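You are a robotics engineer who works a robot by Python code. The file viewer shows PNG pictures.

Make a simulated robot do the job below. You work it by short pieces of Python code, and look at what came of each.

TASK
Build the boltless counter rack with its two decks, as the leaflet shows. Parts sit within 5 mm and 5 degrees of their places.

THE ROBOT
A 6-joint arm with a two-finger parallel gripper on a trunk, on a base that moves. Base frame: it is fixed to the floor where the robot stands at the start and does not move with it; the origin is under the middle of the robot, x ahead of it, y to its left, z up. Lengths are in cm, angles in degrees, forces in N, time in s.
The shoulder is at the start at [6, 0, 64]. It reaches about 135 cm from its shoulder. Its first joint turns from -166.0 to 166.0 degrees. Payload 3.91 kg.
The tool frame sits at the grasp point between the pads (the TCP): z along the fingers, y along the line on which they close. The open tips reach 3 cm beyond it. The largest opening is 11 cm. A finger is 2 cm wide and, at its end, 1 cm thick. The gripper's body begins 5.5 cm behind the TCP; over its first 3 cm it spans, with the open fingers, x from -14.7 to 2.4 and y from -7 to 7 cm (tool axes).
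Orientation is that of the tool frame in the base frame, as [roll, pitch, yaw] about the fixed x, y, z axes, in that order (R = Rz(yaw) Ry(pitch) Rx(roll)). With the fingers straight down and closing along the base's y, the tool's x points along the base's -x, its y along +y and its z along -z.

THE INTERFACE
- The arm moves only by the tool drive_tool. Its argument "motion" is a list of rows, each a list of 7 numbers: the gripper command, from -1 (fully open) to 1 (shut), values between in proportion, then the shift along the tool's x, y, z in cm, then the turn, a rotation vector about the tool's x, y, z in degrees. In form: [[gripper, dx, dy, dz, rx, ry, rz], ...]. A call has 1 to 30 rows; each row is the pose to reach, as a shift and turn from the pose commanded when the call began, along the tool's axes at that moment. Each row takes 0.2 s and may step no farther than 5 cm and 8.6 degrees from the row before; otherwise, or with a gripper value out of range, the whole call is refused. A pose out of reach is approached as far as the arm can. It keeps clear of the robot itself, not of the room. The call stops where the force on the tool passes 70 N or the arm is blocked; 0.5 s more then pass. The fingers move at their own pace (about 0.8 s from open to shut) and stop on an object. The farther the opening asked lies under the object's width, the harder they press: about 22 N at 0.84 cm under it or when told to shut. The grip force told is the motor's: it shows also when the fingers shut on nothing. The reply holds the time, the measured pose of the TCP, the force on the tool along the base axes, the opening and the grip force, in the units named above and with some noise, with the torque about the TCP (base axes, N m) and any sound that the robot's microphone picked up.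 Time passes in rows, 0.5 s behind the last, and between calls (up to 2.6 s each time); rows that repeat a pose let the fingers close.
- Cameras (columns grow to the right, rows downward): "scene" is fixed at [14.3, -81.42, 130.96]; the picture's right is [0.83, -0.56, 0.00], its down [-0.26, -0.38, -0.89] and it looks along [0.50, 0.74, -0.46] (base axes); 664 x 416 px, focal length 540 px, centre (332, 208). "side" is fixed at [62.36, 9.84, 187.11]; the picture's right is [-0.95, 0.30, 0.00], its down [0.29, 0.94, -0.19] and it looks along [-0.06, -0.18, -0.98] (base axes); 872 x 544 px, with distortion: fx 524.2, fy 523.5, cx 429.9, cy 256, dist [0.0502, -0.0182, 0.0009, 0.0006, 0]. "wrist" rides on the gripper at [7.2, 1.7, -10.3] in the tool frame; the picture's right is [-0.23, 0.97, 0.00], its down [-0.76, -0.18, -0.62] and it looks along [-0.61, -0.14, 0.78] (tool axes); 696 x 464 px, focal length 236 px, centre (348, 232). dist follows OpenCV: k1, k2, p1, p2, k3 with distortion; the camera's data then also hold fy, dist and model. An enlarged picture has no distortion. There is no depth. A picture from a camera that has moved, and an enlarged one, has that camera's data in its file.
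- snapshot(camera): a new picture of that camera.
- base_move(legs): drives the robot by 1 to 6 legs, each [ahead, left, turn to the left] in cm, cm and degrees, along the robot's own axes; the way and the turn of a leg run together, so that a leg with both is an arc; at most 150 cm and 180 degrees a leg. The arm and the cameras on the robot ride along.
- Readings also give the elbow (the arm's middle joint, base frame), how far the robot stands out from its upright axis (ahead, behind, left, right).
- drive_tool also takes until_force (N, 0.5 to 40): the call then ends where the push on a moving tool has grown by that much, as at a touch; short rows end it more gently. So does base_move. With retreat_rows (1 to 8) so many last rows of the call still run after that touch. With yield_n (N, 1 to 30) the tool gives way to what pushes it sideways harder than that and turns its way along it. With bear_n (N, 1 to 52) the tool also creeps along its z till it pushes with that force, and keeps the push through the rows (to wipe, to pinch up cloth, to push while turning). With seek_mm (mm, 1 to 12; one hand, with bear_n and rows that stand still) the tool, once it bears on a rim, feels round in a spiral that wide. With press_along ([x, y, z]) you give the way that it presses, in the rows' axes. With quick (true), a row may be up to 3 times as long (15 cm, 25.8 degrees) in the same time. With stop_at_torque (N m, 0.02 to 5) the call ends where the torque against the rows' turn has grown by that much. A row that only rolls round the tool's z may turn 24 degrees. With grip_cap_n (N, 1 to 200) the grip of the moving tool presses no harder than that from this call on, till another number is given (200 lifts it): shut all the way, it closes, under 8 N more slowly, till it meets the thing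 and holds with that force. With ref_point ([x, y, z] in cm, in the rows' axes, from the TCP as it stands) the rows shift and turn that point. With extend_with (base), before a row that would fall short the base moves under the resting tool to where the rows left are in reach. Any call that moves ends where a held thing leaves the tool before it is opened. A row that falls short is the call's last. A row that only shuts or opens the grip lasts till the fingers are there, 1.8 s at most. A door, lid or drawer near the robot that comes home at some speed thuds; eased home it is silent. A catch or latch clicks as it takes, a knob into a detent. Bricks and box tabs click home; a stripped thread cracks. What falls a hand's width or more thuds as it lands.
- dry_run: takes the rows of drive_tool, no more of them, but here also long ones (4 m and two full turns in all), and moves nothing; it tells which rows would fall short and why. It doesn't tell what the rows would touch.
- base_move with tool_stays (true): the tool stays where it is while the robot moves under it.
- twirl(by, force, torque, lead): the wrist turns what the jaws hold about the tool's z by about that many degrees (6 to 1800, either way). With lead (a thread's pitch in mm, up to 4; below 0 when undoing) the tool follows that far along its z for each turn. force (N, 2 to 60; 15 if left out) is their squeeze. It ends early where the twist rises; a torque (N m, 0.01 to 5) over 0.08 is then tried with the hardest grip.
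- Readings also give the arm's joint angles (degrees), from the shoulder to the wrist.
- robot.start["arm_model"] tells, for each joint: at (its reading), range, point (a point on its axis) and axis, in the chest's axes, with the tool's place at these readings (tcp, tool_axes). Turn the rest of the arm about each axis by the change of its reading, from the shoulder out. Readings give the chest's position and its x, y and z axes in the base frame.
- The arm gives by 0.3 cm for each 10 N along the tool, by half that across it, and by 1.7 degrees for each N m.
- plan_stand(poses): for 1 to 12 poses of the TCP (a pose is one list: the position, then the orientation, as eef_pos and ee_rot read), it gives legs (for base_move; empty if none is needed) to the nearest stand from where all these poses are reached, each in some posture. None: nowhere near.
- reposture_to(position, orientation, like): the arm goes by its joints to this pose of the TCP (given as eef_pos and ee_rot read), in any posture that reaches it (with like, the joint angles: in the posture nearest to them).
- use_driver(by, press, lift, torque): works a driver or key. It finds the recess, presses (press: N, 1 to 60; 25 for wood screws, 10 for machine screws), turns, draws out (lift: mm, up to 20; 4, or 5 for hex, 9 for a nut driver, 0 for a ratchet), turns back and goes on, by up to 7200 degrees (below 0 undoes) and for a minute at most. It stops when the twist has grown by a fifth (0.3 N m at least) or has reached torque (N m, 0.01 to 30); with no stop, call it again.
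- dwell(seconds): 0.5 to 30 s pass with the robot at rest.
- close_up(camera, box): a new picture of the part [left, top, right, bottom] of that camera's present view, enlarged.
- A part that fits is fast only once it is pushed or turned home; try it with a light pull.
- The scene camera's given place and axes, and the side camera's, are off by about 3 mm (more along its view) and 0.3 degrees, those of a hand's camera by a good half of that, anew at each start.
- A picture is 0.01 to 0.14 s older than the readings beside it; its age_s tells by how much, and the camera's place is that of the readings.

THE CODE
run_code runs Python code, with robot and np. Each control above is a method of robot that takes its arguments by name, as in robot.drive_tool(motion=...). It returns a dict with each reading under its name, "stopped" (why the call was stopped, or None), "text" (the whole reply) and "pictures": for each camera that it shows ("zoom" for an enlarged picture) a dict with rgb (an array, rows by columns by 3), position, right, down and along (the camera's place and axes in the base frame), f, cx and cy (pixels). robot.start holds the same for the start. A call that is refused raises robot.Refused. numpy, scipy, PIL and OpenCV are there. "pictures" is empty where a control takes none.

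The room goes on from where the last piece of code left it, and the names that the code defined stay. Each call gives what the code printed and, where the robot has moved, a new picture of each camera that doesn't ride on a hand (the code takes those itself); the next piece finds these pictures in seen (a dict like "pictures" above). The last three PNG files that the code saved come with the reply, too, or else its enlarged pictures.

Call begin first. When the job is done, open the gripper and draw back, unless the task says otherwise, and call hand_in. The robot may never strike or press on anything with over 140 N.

Request:
begin()

```text
The code runs in /workdir/runs/start0.
clock: 0.0
eef_pos: [47.28, 36.03, 110.68]
ee_rot: [-179.9, 0.0, -179.9]
ft_force: [-0.5, -0.9, 0.1]
moment: [0.01, -0.03, -0.01]
gripper_width: 11.01
grip_force: 0.0
joint angles: [-41.2, -4.4, 0.0, 90.9, 0.0, 93.3, 41.2]
elbow: [6.09, 0.16, 123.66]
robot x, y, heading: [-0.23, 0.03, -0.1]
stands out: [62.1, 30.5, 43.0, 30.5]
chest position: [6.12, 0.02, 63.92]
chest axes: [[1.0, 0.0, -0.0022], [0.0, 1.0, -0.0011], [0.0022, 0.0011, 1.0]]
at 0 s; pictures: scene, side
```

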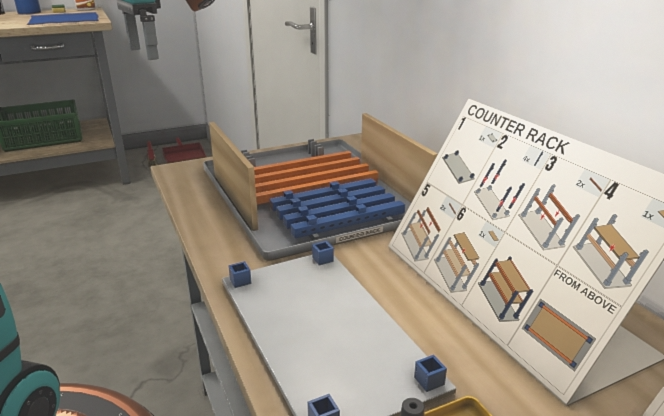

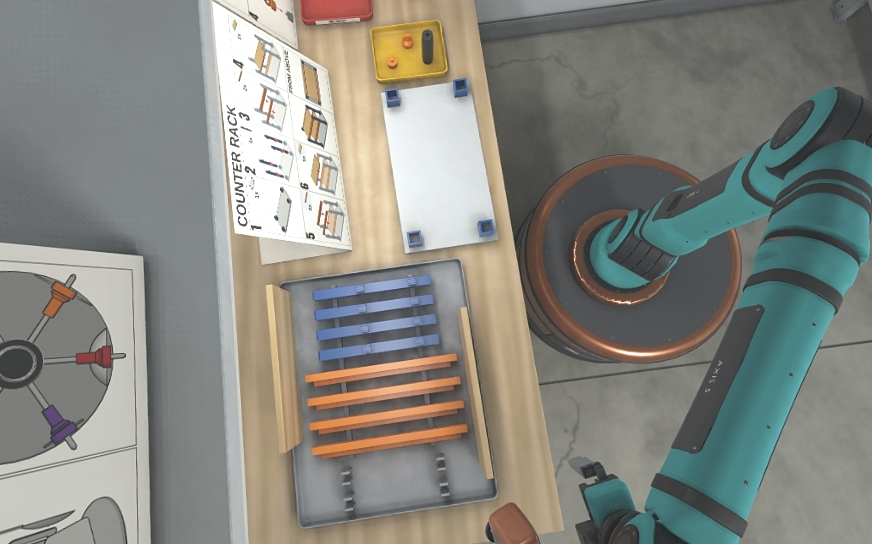

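```python
from PIL import Image
import cv2, json
print({k:v for k,v in robot.start.items() if k!='pictures'})
for k,p in robot.start['pictures'].items():
    print(k,{a:b for a,b in p.items() if a!='rgb'})
def save(p,name):
    Image.fromarray(np.asarray(p['rgb']).astype(np.uint8)).save(name)
r=robot.close_up(camera='scene',box=[385,90,664,410])
save(r['pictures']['zoom'],'z1.png')
print(r['pictures']['zoom']['rgb'].shape)
r=robot.close_up(camera='scene',box=[430,110,570,250])
save(r['pictures']['zoom'],'z2.png')
r=robot.close_up(camera='scene',box=[515,150,664,300])
save(r['pictures']['zoom'],'z3.png')
```

```text
{'stopped': None, 'text': 'clock: 0.0\neef_pos: [47.28, 36.03, 110.68]\nee_rot: [-179.9, 0.0, -179.9]\nft_force: [-0.5, -0.9, 0.1]\nmoment: [0.01, -0.03, -0.01]\ngripper_width: 11.01\ngrip_force: 0.0\njoint angles: [-41.2, -4.4, 0.0, 90.9, 0.0, 93.3, 41.2]\nelbow: [6.09, 0.16, 123.66]\nrobot x, y, heading: [-0.23, 0.03, -0.1]\nstands out: [62.1, 30.5, 43.0, 30.5]\nchest position: [6.12, 0.02, 63.92]\nchest axes: [[1.0, 0.0, -0.0022], [0.0, 1.0, -0.0011], [0.0022, 0.0011, 1.0]]', 'clock': 0.0, 'eef_pos': [47.28, 36.03, 110.68], 'ee_rot': [-179.9, 0.0, -179.9], 'ft_force': [-0.5, -0.9, 0.1], 'moment': [0.01, -0.03, -0.01], 'gripper_width': 11.01, 'grip_force': 0.0, 'joint angles': [-41.2, -4.4, 0.0, 90.9, 0.0, 93.3, 41.2], 'elbow': [6.09, 0.16, 123.66], 'robot x, y, heading': [-0.23, 0.03, -0.1], 'stands out': [62.1, 30.5, 43.0, 30.5], 'chest position': [6.12, 0.02, 63.92], 'chest axes': [[1.0, 0.0, -0.0022], [0.0, 1.0, -0.0011], [0.0022, 0.0011, 1.0]], 'arm_model': {'at': [-41.17, -4.35, 0.0, 90.91, -0.01, 93.31, 41.2], 'range': [[-164.0, 164.0], [-84.0, 118.0], [0.0, 0.0], [2.0, 147.0], [-164.0, 164.0], [-115.0, 115.0], [-172.0, 172.0]], 'point': [[-0.11, -0.05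, -14.93], [-0.14, -0.07, 0.07], [-1.2, -0.98, 17.79], [-0.19, -0.07, 59.53], [12.74, 11.25, 65.23], [40.7, 35.7, 67.56], [40.72, 35.72, 60.56]], 'axis': [[0.0022, 0.0011, -1.0], [-0.6583, 0.7527, -0.0006], [0.0, 0.0, 0.0], [-0.6583, 0.7527, -0.0006], [0.7512, 0.6571, 0.0625], [-0.6583, 0.7527, -0.0007], [0.004, 0.0025, -1.0]], 'slides': [False, False, False, False, False, False, False], 'tcp': [40.78, 35.75, 47.06], 'tool_axes': [[-1.0, 0.0005, -0.004], [0.0004, 1.0, 0.0025], [0.004, 0.0025, -1.0]]}}
scene {'position': array([ 14.3 , -81.42, 130.96]), 'right': array([ 0.8266, -0.5627,  0.    ]), 'down': array([-0.2562, -0.3763, -0.8904]), 'along': array([ 0.5011,  0.736 , -0.4552]), 'f': 540.3, 'cx': 332.0, 'cy': 208.0, 'age_s': 0.042}
wrist {'position': array([ 40.04,  37.74, 121.09]), 'right': array([0.2275, 0.9738, 0.0016]), 'down': array([ 0.7607, -0.1787,  0.624 ]), 'along': array([ 0.608 , -0.1406, -0.7815]), 'f': 236.2, 'cx': 348.0, 'cy': 232.0, 'age_s': 0.045}
side {'position': array([ 62.36,   9.84, 187.11]), 'right': array([-0.9546,  0.298 ,  0.    ]), 'down': array([ 0.2928,  0.9379, -0.1859]), 'along': array([-0.0554, -0.1775, -0.9826]), 'f': 524.2, 'cx': 429.9, 'cy': 256.0, 'fy': 523.5, 'dist': array([ 0.0502, -0.0182,  0.0009,  0.0006,  0.    ]), 'model': 'radial', 'age_s': 0.026}
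(416, 664, 3)
at 0 s; pictures: z1.png, z2.png, z3.png
```

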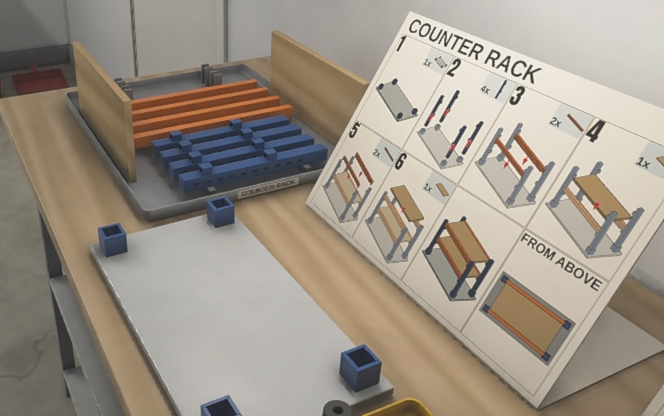

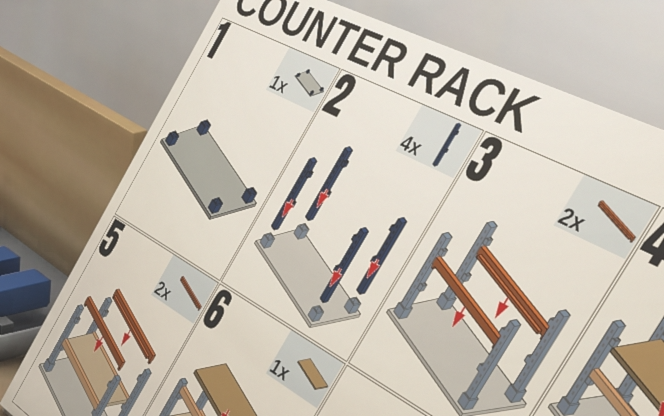

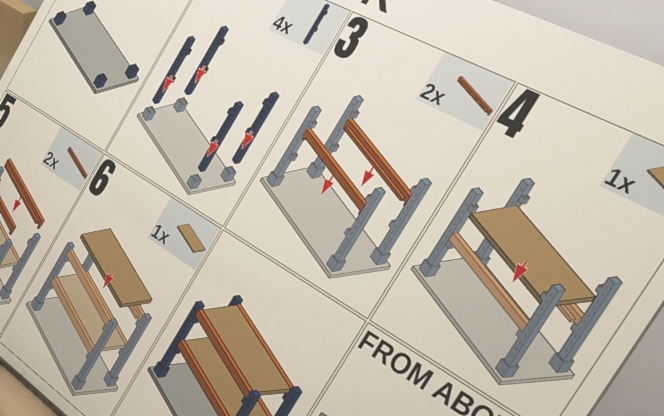

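```python
def zoom(cam,box,name,scale=1.5):
    r=robot.close_up(camera=cam,box=box)
    p=r['pictures']['zoom']
    im=Image.fromarray(np.asarray(p['rgb']).astype(np.uint8))
    if scale!=1: im=im.resize((int(im.width*scale),int(im.height*scale)),Image.LANCZOS)
    im.save(name)
    return p
zoom('scene',[505,175,615,260],'z1.png',2)
zoom('scene',[565,205,664,300],'z2.png',2)
zoom('scene',[465,250,605,380],'z3.png',2)
```

```text
at 0 s; pictures: z1.png, z2.png, z3.png
```

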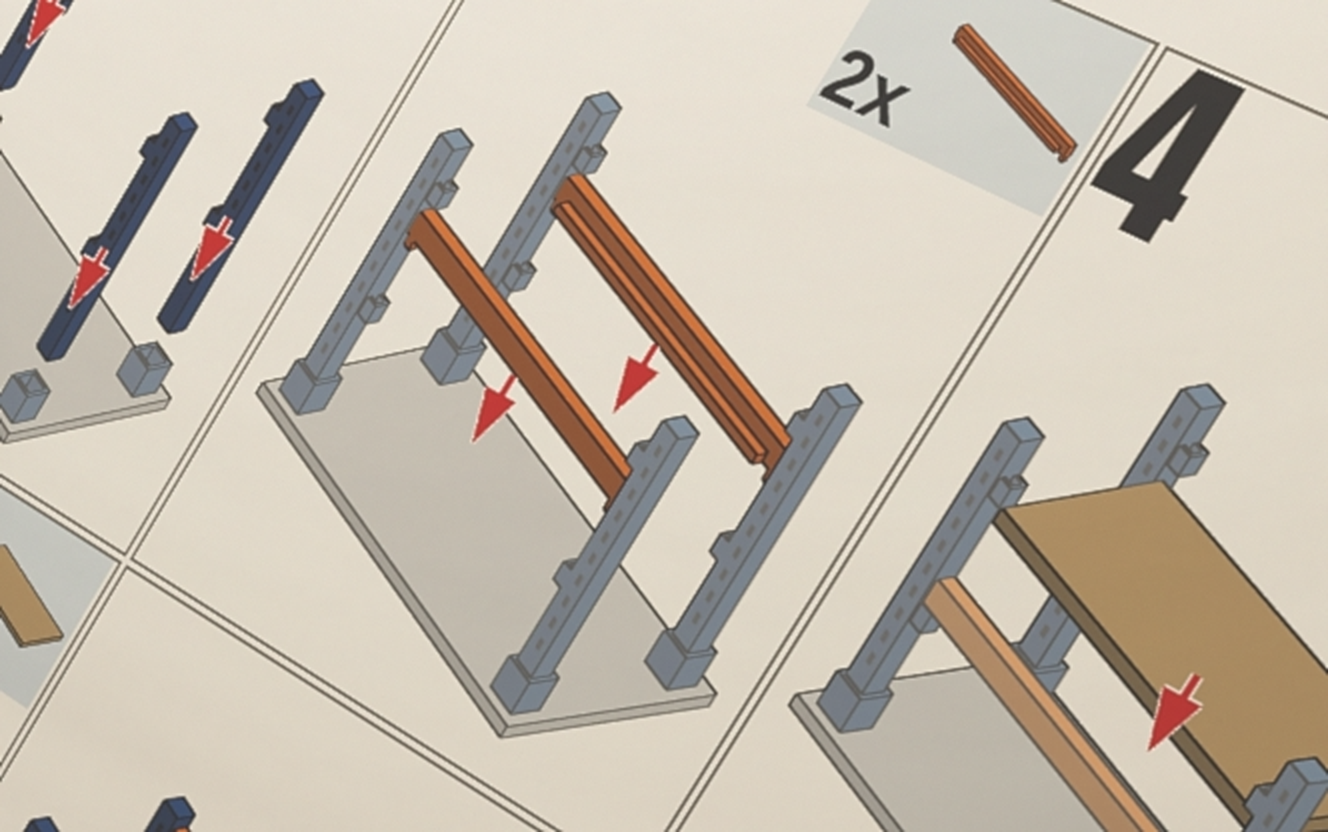

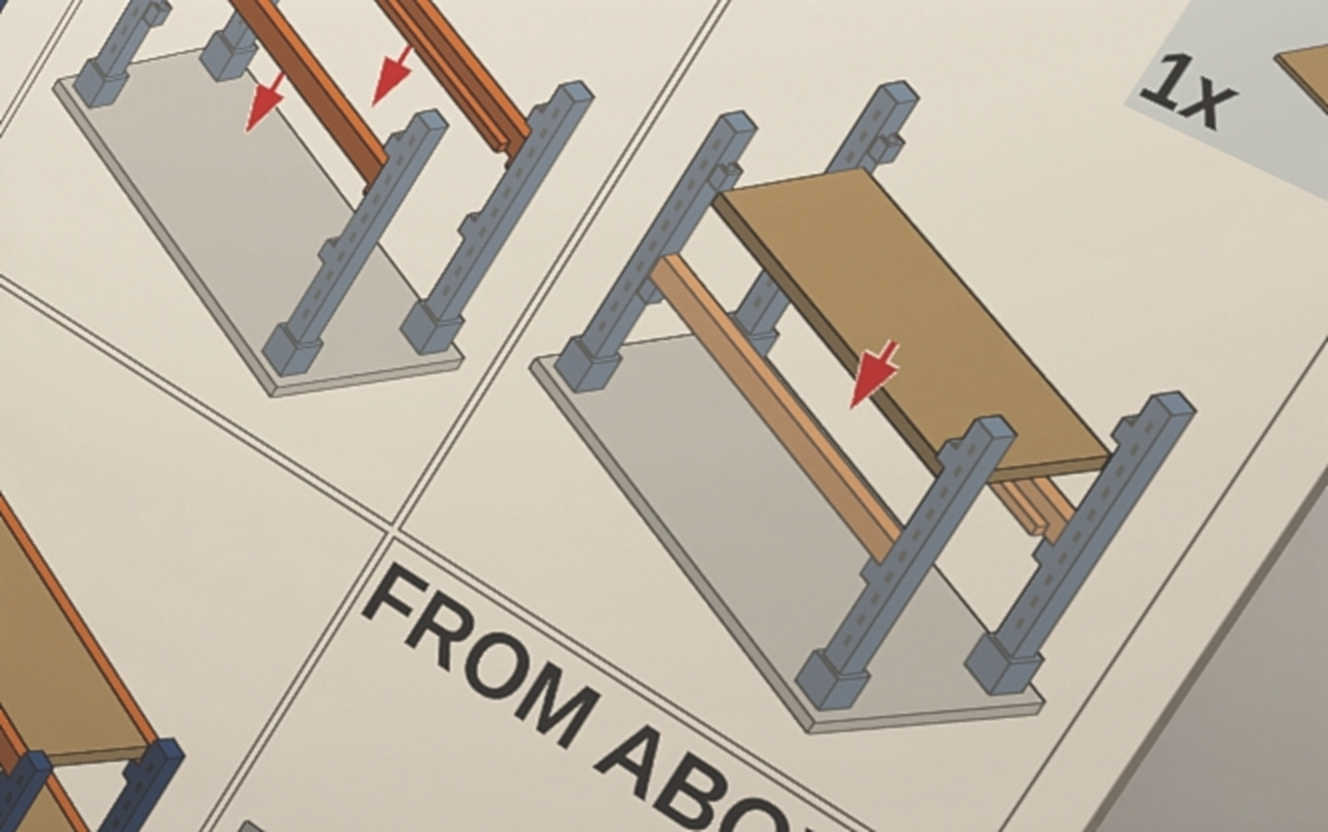

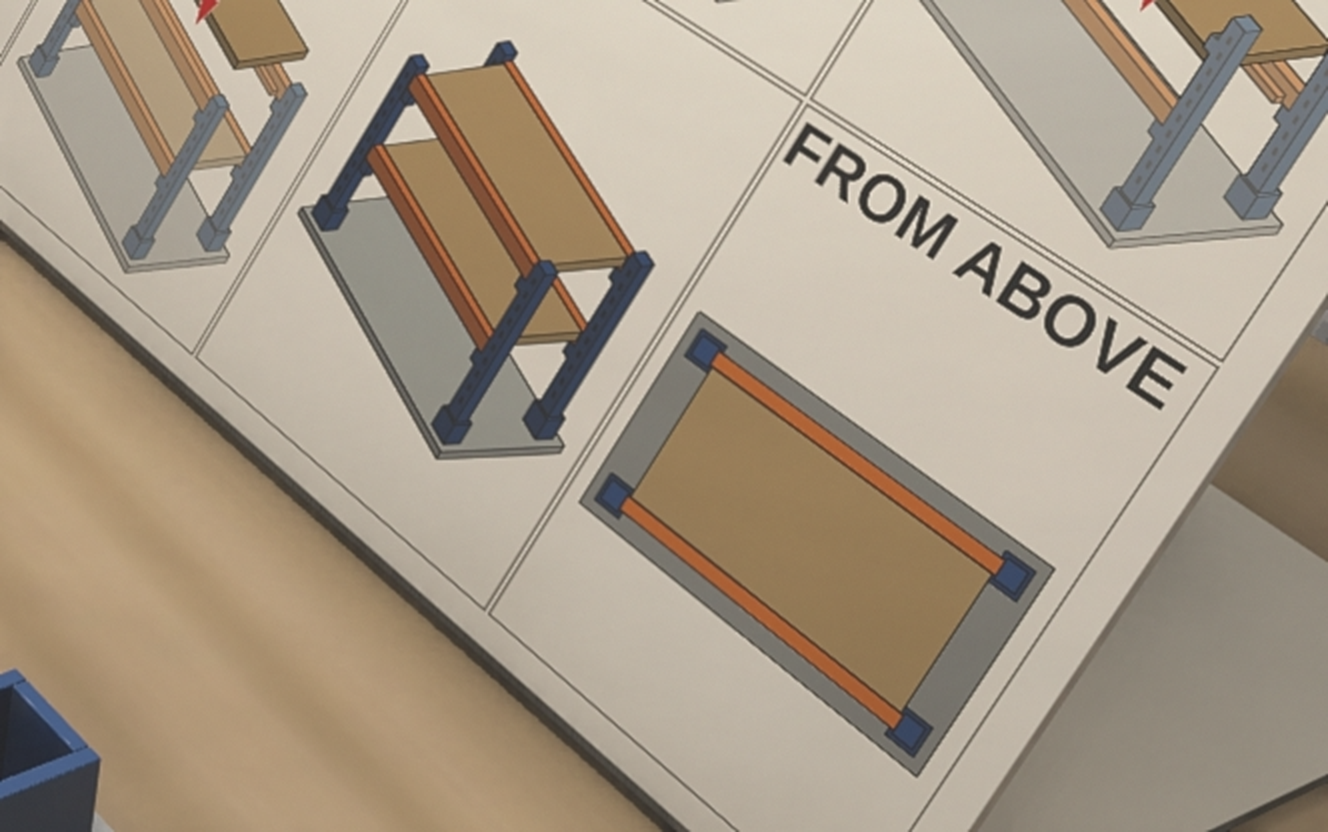

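```python
zoom('scene',[255,160,415,260],'z1.png',2)
zoom('side',[290,265,470,378],'z2.png',1.5)
zoom('side',[270,345,510,495],'z3.png',1.5)
```

```text
at 0 s; pictures: z1.png, z2.png, z3.png
```

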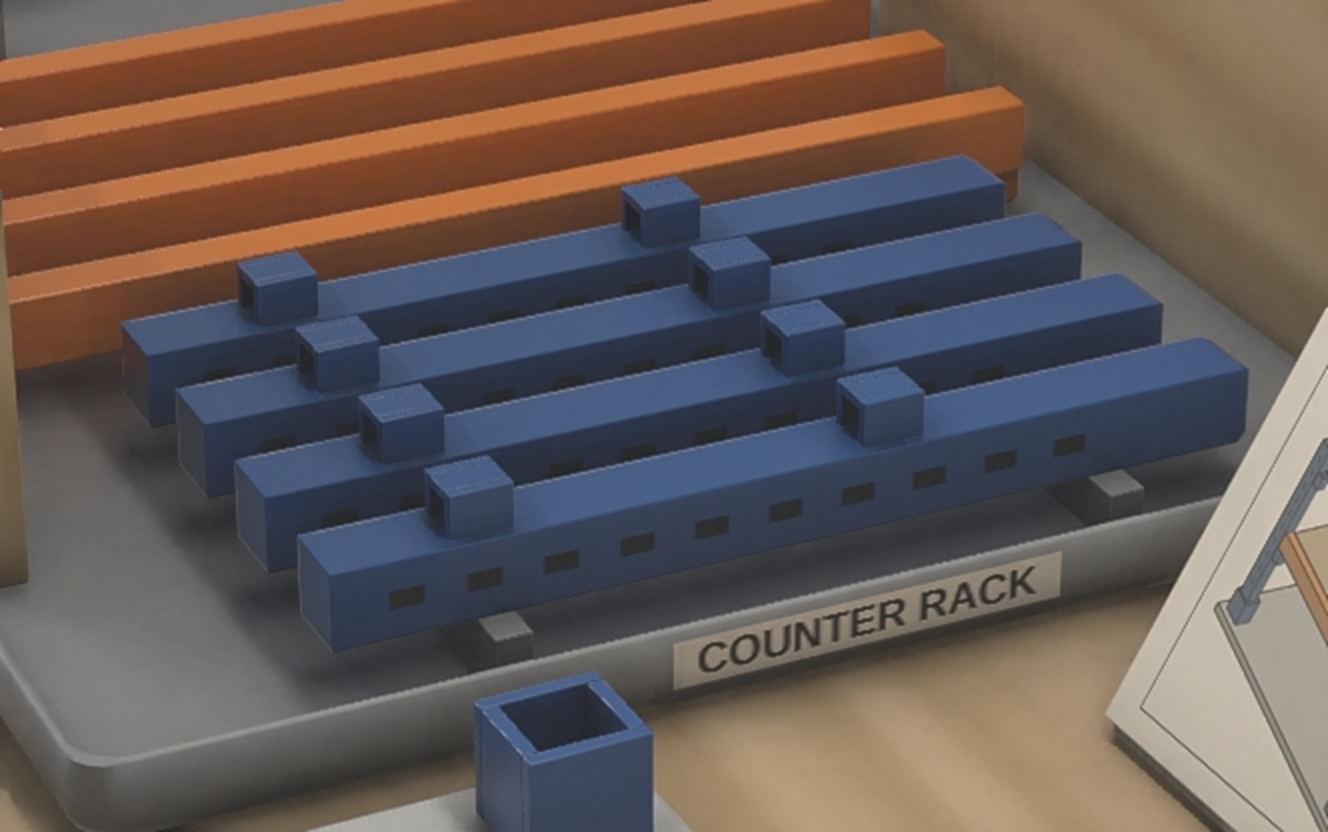

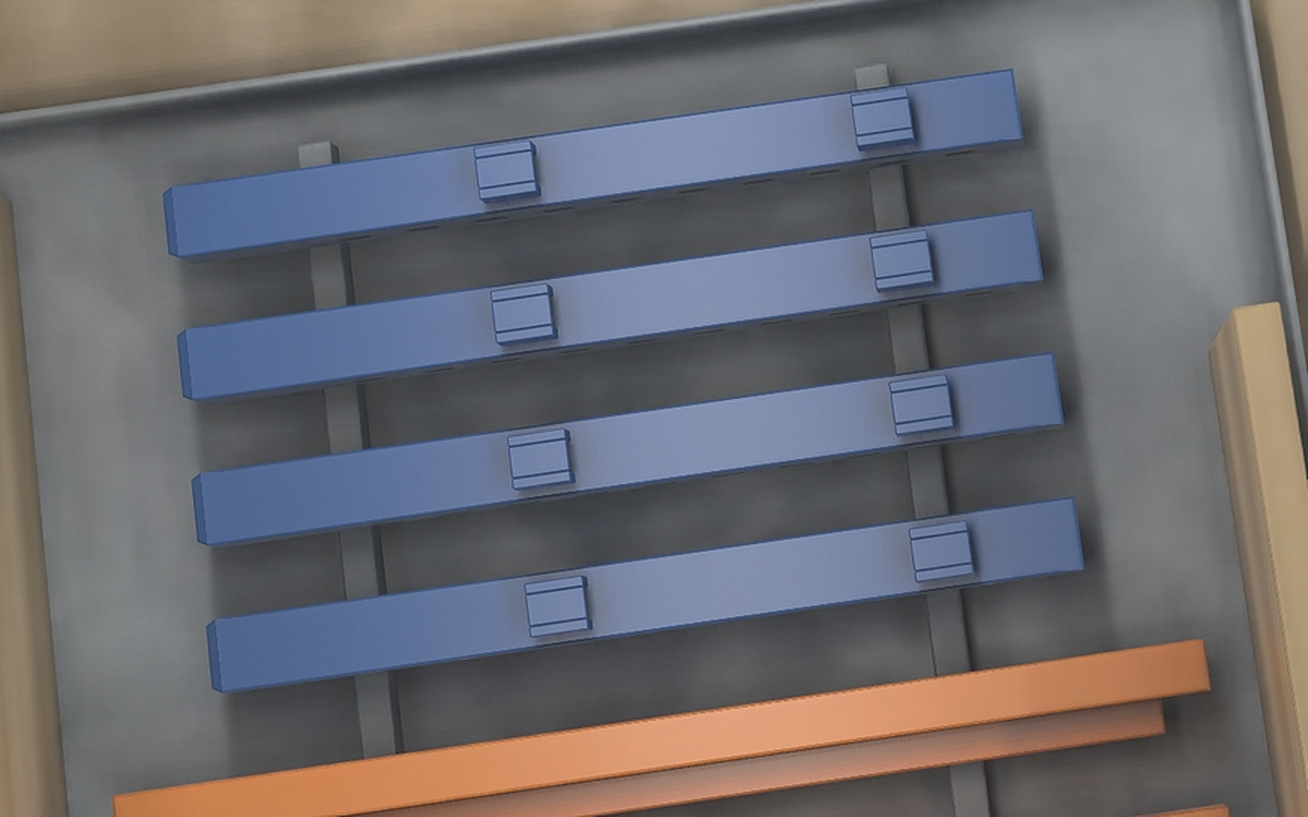

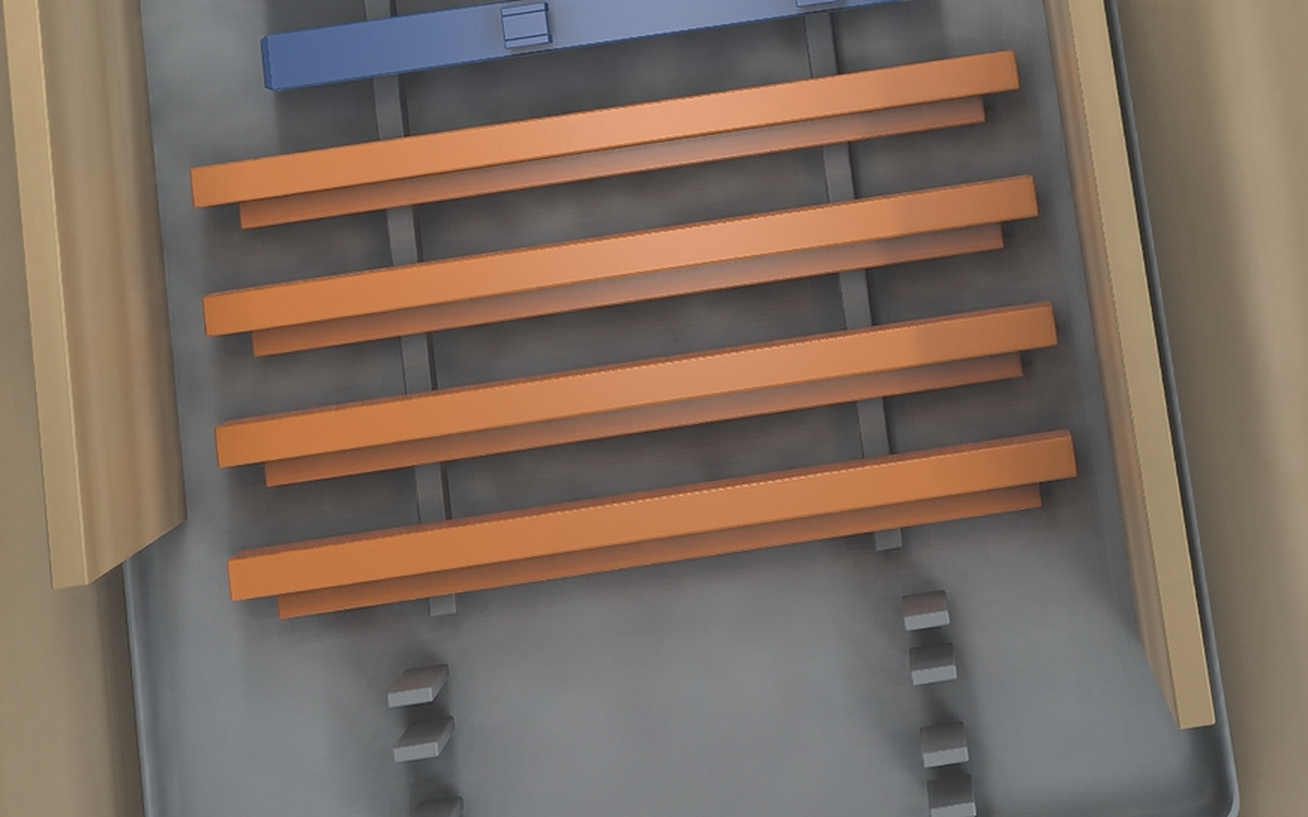

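```python
zoom('scene',[190,100,400,260],'z1.png',2)
zoom('side',[360,65,520,265],'z2.png',1.5)
zoom('side',[250,250,520,544],'z3.png',1.5)
```

```text
at 0 s; pictures: z1.png, z2.png, z3.png
```

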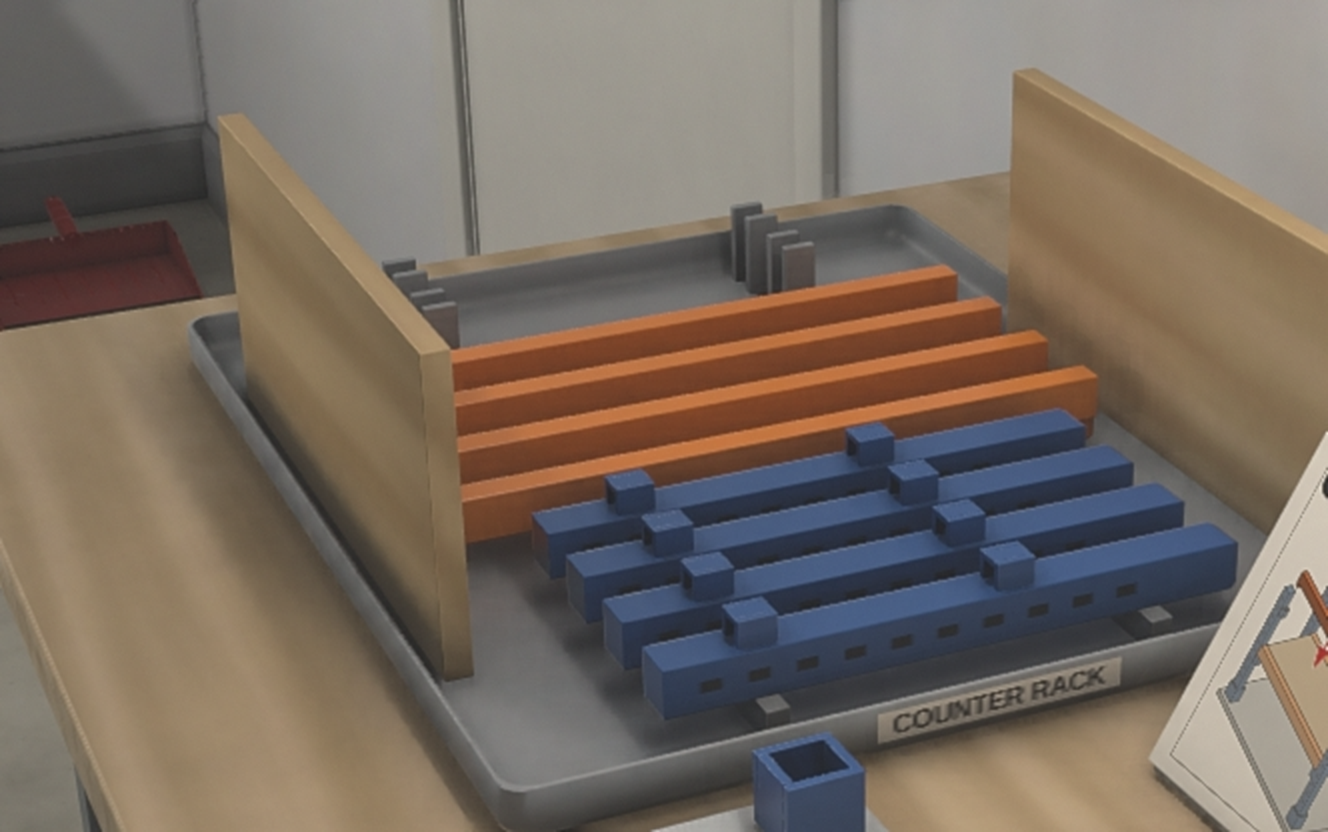

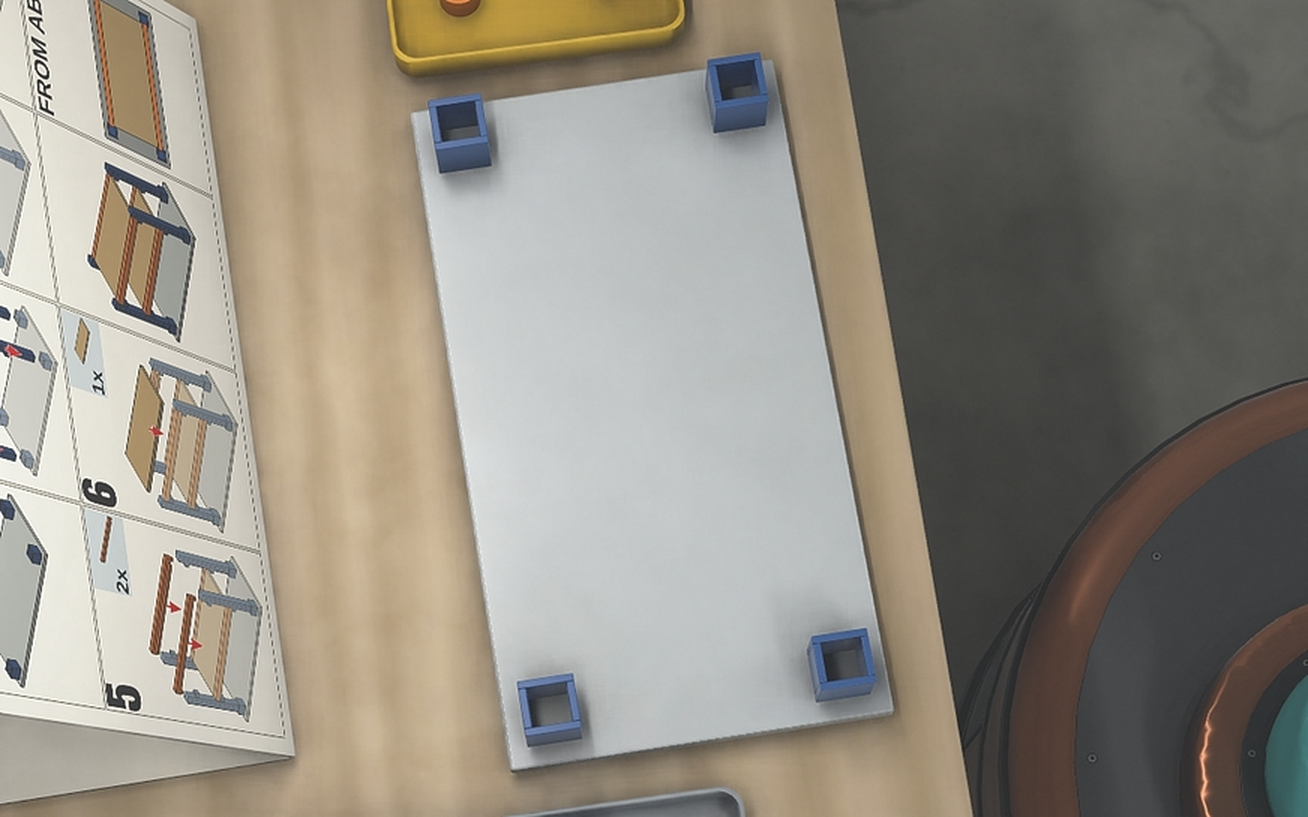

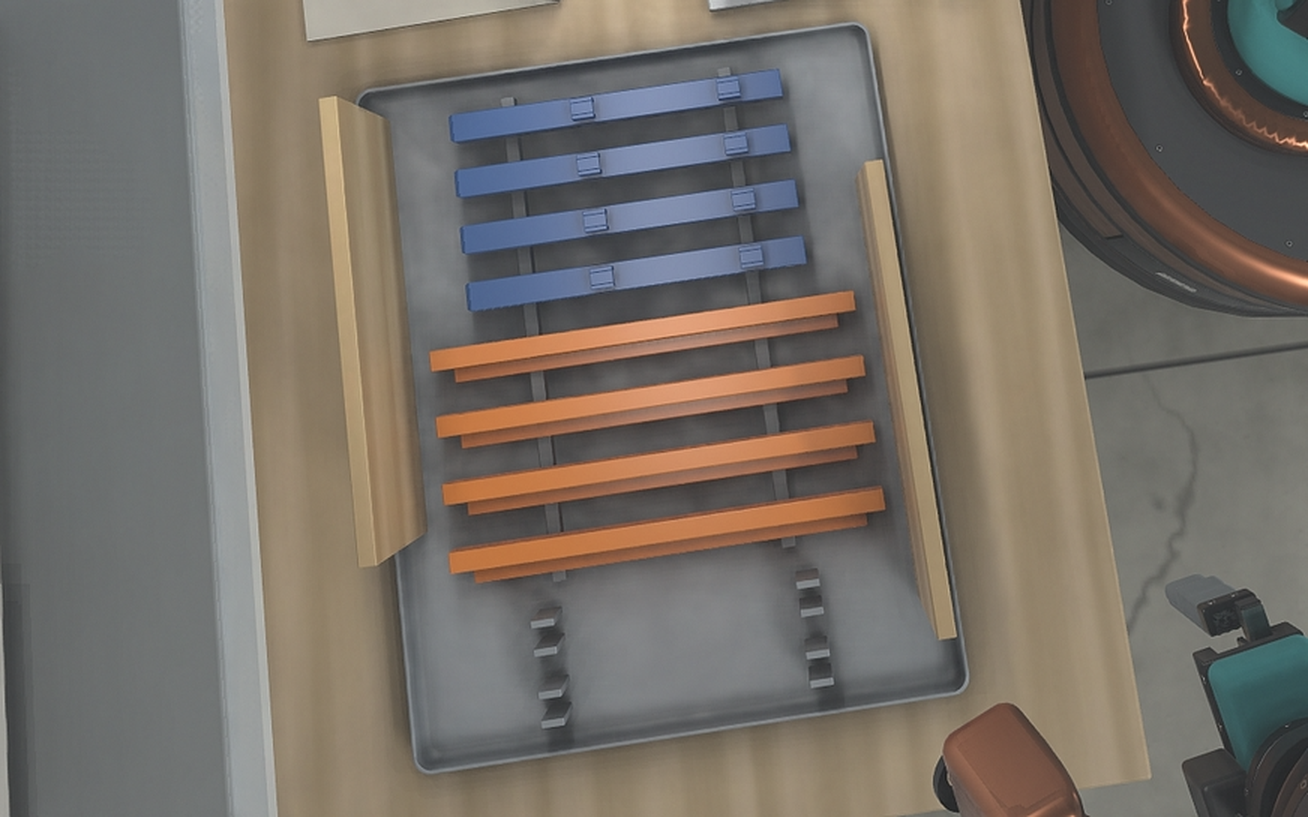

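```python
from scipy.spatial.transform import Rotation as Rot
np.set_printoptions(precision=2,suppress=True,linewidth=150)
def camR(p):
    R=np.stack([p['right'],p['down'],p['along']],1).astype(float)
    u,s,vt=np.linalg.svd(R); return u@vt
def ray(p,u,v):
    fy=p.get('fy',p['f'])
    x=(u-p['cx'])/p['f']; y=(v-p['cy'])/fy
    if p.get('dist') is not None:
        q=cv2.undistortPoints(np.array([[[u,v]]],float),np.array([[p['f'],0,p['cx']],[0,fy,p['cy']],[0,0,1]]),np.array(p['dist'],float))
        x,y=q[0,0]
    d=camR(p)@np.array([x,y,1.]); return np.array(p['position'],float),d/np.linalg.norm(d)
def proj(p,P):
    P=np.atleast_2d(np.array(P,float)); q=(P-p['position'])@camR(p)
    fy=p.get('fy',p['f'])
    if p.get('dist') is not None:
        o,_=cv2.projectPoints(q,np.zeros(3),np.zeros(3),np.array([[p['f'],0,p['cx']],[0,fy,p['cy']],[0,0,1]]),np.array(p['dist'],float))
        return o[:,0]
    return np.stack([q[:,0]/q[:,2]*p['f']+p['cx'],q[:,1]/q[:,2]*fy+p['cy']],1)
def onz(p,u,v,z):
    o,d=ray(p,u,v); return o+d*(z-o[2])/d[2]
def tri(obs):
    A=np.zeros((3,3));b=np.zeros(3);rs=[]
    for p,u,v in obs:
        o,d=ray(p,u,v);M=np.eye(3)-np.outer(d,d);A+=M;b+=M@o;rs.append((o,M))
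    X=np.linalg.solve(A,b); return X,[round(float(np.linalg.norm(M@(X-o))),2) for o,M in rs]
S0=robot.start['pictures']['scene'];D0=robot.start['pictures']['side']
for n,a,b in [('sock L near',(239,267),(486.5,226)),('sock L far',(322,247),(415,237)),('sock R far',(430,364),(392,95)),('sock R near',(323,403),(460,86)),
   ('deck near R top',(250,167.5),(464,307)),('deck near L top',(212,123),(490,478)),('deck far L top',(364,114),(283,451))]:
    print(n,tri([(S0,*a),(D0,*b)]))
save(robot.start['pictures']['wrist'],'w.png')
```

```text
sock L near (array([ 43.46, -11.63,  82.27]), [0.0, 0.0])
sock L far (array([ 58.19, -13.83,  82.15]), [0.02, 0.02])
sock R far (array([ 53.77, -45.37,  82.13]), [0.09, 0.09])
sock R near (array([ 39.11, -43.  ,  82.05]), [0.06, 0.06])
deck near R top (array([53.85,  3.53, 92.1 ]), [0.07, 0.07])
deck near L top (array([58.62, 32.31, 91.99]), [0.09, 0.09])
deck far L top (array([90.97, 17.57, 92.26]), [0.04, 0.04])
at 0 s; pictures: w.png
```

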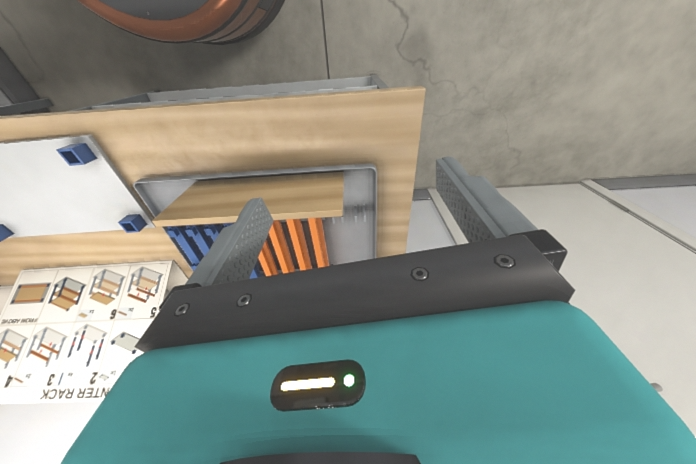

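```python
import time
zoom('side',[470,420,700,544],'z1.png',1.3)
zoom('scene',[90,0,230,80],'z2.png',1.5)
for n,a,b in [('plate near L',(226,289),(497.5,239.5)),('plate far R',(453,389),(381.5,92.5))]:
    print(n,tri([(S0,*a),(D0,*b)]))
print([m for m in dir(robot) if not m.startswith('_')])
```

```text
plate near L (array([41.49, -9.23, 77.27]), [0.25, 0.25])
plate far R (array([ 55.54, -48.15,  79.17]), [0.03, 0.03])
['Refused', 'start']
at 0 s; pictures: z1.png, z2.png
```

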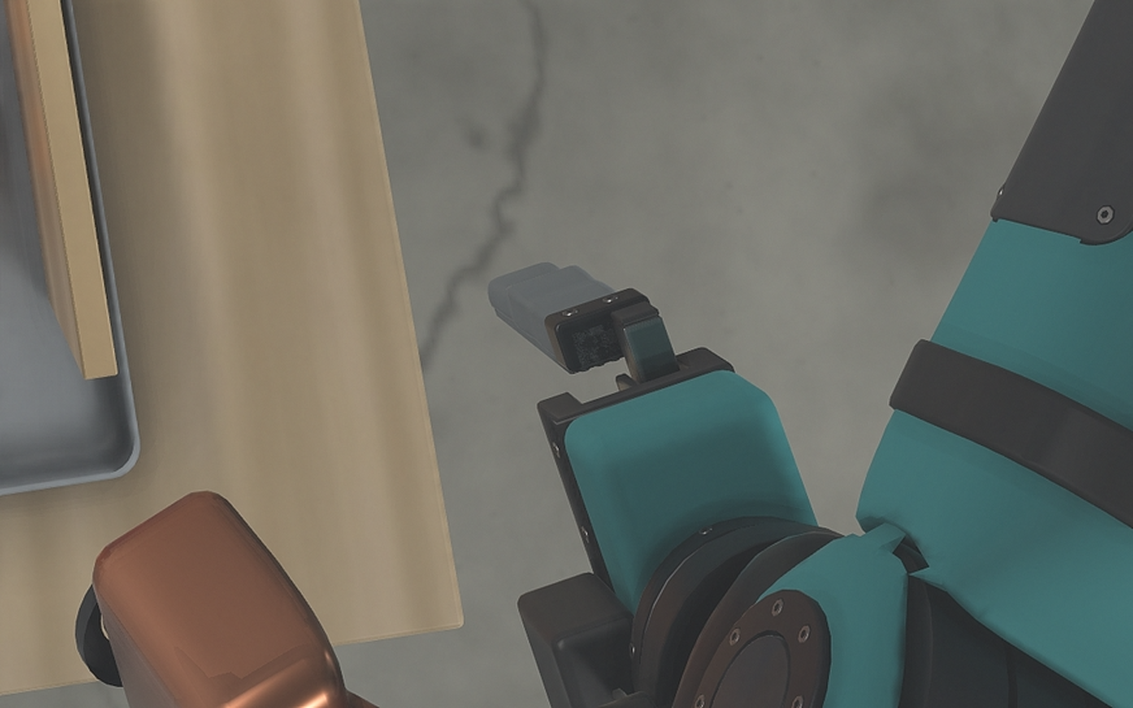

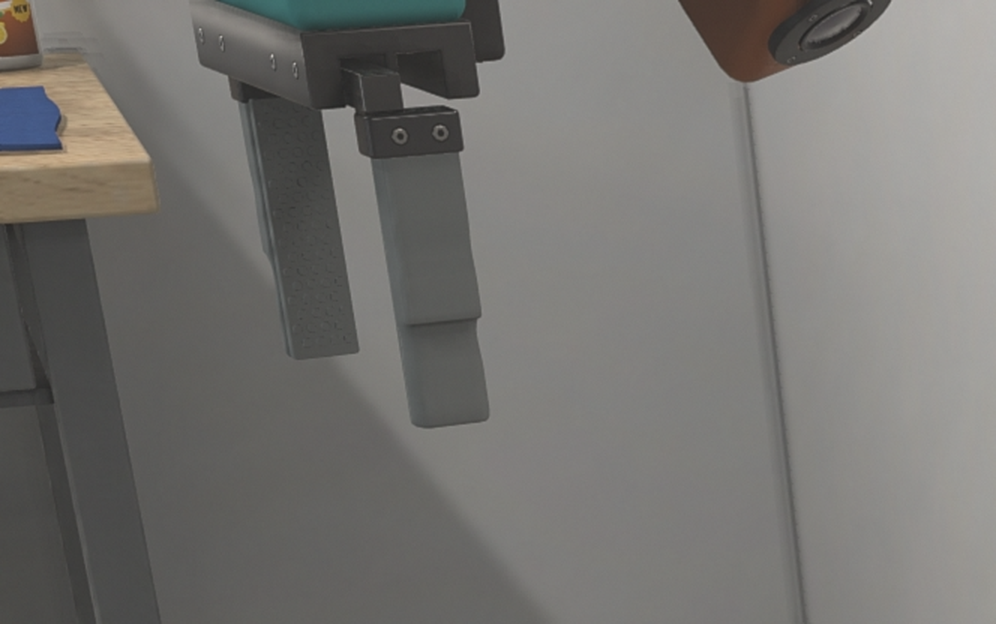

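```python
lib=r'''
AM=robot.start['arm_model']
JI=[0,1,3,4,5,6]
AT=np.array(AM['at']);PT=np.array(AM['point']);AX=np.array(AM['axis']);RNG=np.array(AM['range'])
TCP0=np.array(AM['tcp']);RT0=Rot.from_matrix(np.array(AM['tool_axes']).T).as_matrix()
ST={'r':robot.start,'g':-1.0}
LOG=[]
def rpy2R(e): return Rot.from_euler('xyz',e,degrees=True).as_matrix()
def R2rpy(R): return Rot.from_matrix(R).as_euler('xyz',degrees=True)
def rv(ax,deg): 
    ax=np.array(ax,float); return Rot.from_rotvec(ax/np.linalg.norm(ax)*np.radians(deg)).as_matrix()
def upd(r):
    if 'eef_pos' in r: ST['r']=r; LOG.append({k:v for k,v in r.items() if k!='pictures'})
    return r
def pose():
    r=ST['r']; return np.array(r['eef_pos'],float),rpy2R(r['ee_rot'])
def chest():
    r=ST['r']; return np.array(r['chest position'],float),Rot.from_matrix(np.array(r['chest axes']).T).as_matrix()
def fk(q,ch=None,full=False):
    c,C=ch if ch is not None else chest()
    R=np.eye(3);t=np.zeros(3);pts=[];axs=[]
    for i in JI:
        a=AX[i]/np.linalg.norm(AX[i])
        pts.append(C@(R@PT[i]+t)+c);axs.append(C@R@a)
        Ri=Rot.from_rotvec(a*np.radians(q[i]-AT[i])).as_matrix()
        t=R@(PT[i]-Ri@PT[i])+t;R=R@Ri
    p=C@(R@TCP0+t)+c;Rr=C@R@RT0
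    return (p,Rr,np.array(pts),np.array(axs)) if full else (p,Rr)
def ik(p,R,q0,ch=None,it=60):
    q=np.array(q0,float)
    for k in range(it):
        pp,RR,pts,axs=fk(q,ch,True)
        e=np.r_[p-pp,30*Rot.from_matrix(R@RR.T).as_rotvec()]
        if np.linalg.norm(e)<1e-3: break
        J=np.array([np.r_[np.cross(a,pp-o),30*a] for o,a in zip(pts,axs)]).T
        d=np.degrees(np.linalg.solve(J.T@J+0.5*np.eye(6),J.T@e))
        m=np.abs(d).max()
        if m>15:d*=15/m
        q[JI]+=d
    return q,np.linalg.norm(e)
def margin(q): return min(min(q[i]-RNG[i,0],RNG[i,1]-q[i]) for i in JI)
def qnow(): return np.array(ST['r']['joint angles'],float)
def interp(p0,R0,p1,R1,ds=3.0,da=6.0):
    w=Rot.from_matrix(R0.T@R1).as_rotvec()
    n=int(max(1,np.ceil(np.linalg.norm(p1-p0)/ds),np.ceil(np.degrees(np.linalg.norm(w))/da)))
    return [(p0+(p1-p0)*k/n,R0@Rot.from_rotvec(w*k/n).as_matrix()) for k in range(1,n+1)]
def rows_of(p0,R0,path,g):
    return [[float(g)]+[float(x) for x in R0.T@(p-p0)]+[float(x) for x in np.degrees(Rot.from_matrix(R0.T@R).as_rotvec())] for p,R in path]
def brief(r=None):
    r=r or ST['r']
    print('pos',r['eef_pos'],'rot',r['ee_rot'],'F',r['ft_force'],'M',r['moment'],'w',r['gripper_width'],'gf',r['grip_force'],'q',r['joint angles'],'stop',r.get('stopped'))
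    ex=[l for l in r['text'].split('\n') if l.split(':')[0] not in ('clock','eef_pos','ee_rot','ft_force','moment','gripper_width','grip_force','joint angles','elbow','robot x, y, heading','stands out','chest position','chest axes')]
    if ex: print('   ',' | '.join(ex))
def simpath(wps,q=None,ch=None,verbose=True):
    q=qnow() if q is None else np.array(q,float); p,R=fk(q,ch); mm=999;mj=0
    for p1,R1 in wps:
        for pp,RR in interp(p,R,np.array(p1,float),R1):
            q2,e=ik(pp,RR,q,ch); mj=max(mj,np.abs(q2-q).max()); q=q2; mm=min(mm,margin(q))
            if e>0.1: mm=-999
        p,R=np.array(p1,float),R1
        if verbose: print('  q',np.round(q),'minmargin',round(mm,1),'maxstep',round(mj,1),'elbow',fk(q,ch,True)[2][2].round(0))
    return q,mm,mj
def goto(p1,R1=None,ds=3.0,da=6.0,g=None,show=True,hold=0,**kw):
    if g is not None: ST['g']=g
    p0,R0=pose(); p1=np.array(p1,float)
    if R1 is None: R1=ST.get('Rc',R0)
    ST['Rc']=R1;ST['pc']=p1
    while True:
        path=interp(p0,R0,p1,R1,ds,da)
        last=len(path)+hold<=30
        path=path+[path[-1]]*hold if last else path[:min(30,len(path)-1)]
        r=upd(robot.drive_tool(motion=rows_of(p0,R0,path,ST['g']),**kw))
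        if last or r['stopped']: break
        p0,R0=pose()
    if show or r['stopped']: brief(r)
    return r
def snap(cam,name=None,scale=1):
    r=robot.snapshot(camera=cam); p=r['pictures'][cam]
    if name:
        im=Image.fromarray(np.asarray(p['rgb']).astype(np.uint8))
        if scale!=1: im=im.resize((int(im.width*scale),int(im.height*scale)),Image.LANCZOS)
        im.save(name)
    return p
'''
open('lib.py','w').write(lib); exec(lib)
p,R=fk(qnow());print(p,R2rpy(R))
Rd=rpy2R([180,0,180])
simpath([([47,0,112],Rd),([47,-20,104],Rd),([47,-20,104],rv([0,0,1],-90)@Rd)])
r=robot.snapshot(camera='side');print(r.keys(),r['text'])
```

```text
[ 46.96  35.82 110.91] [ 179.87    0.15 -180.  ]
  q [ -0. -17.   0. 101.  -0.  96.   0.] minmargin 18.8 maxstep 4.2 elbow [ -7.  -0. 122.]
  q [ 26. -13.   0. 106.  -0.  87. -26.] minmargin 18.8 maxstep 4.2 elbow [ -2.   4. 123.]
  q [ 26. -13.   0. 106.  -0.  87.  64.] minmargin 18.8 maxstep 6.0 elbow [ -2.   4. 123.]
dict_keys(['stopped', 'text', 'taken', 'pictures']) taken
at 0 s; pictures: none, as the robot has not moved
```

```python
goto([47,0,112],Rd)
goto([47,-15,100],Rd)
zoom('scene',[150,20,430,195],'z1.png',2)
w=snap('wrist','w.png',1.5)
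```

```text
pos [46.87, -0.17, 112.08] rot [-179.9, -0.1, -179.9] F [0.2, -0.5, -0.1] M [0.0, -0.02, 0.04] w 11.01 gf 0.0 q [0.2, -17.3, 0.0, 100.8, 0.0, 96.5, -0.2] stop None
    joints allow a turn about the tool's z of: [170.0, -170.0]
pos [46.84, -14.85, 99.87] rot [179.7, -0.1, -179.9] F [-0.1, -1.5, 0.2] M [0.03, 0.0, 0.04] w 11.01 gf 0.0 q [20.0, -15.6, 0.0, 112.3, 0.1, 83.3, -19.9] stop None
    joints allow a turn about the tool's z of: [190.0, -150.0]
at 6 s; pictures: scene, side, z1.png, w.png
```

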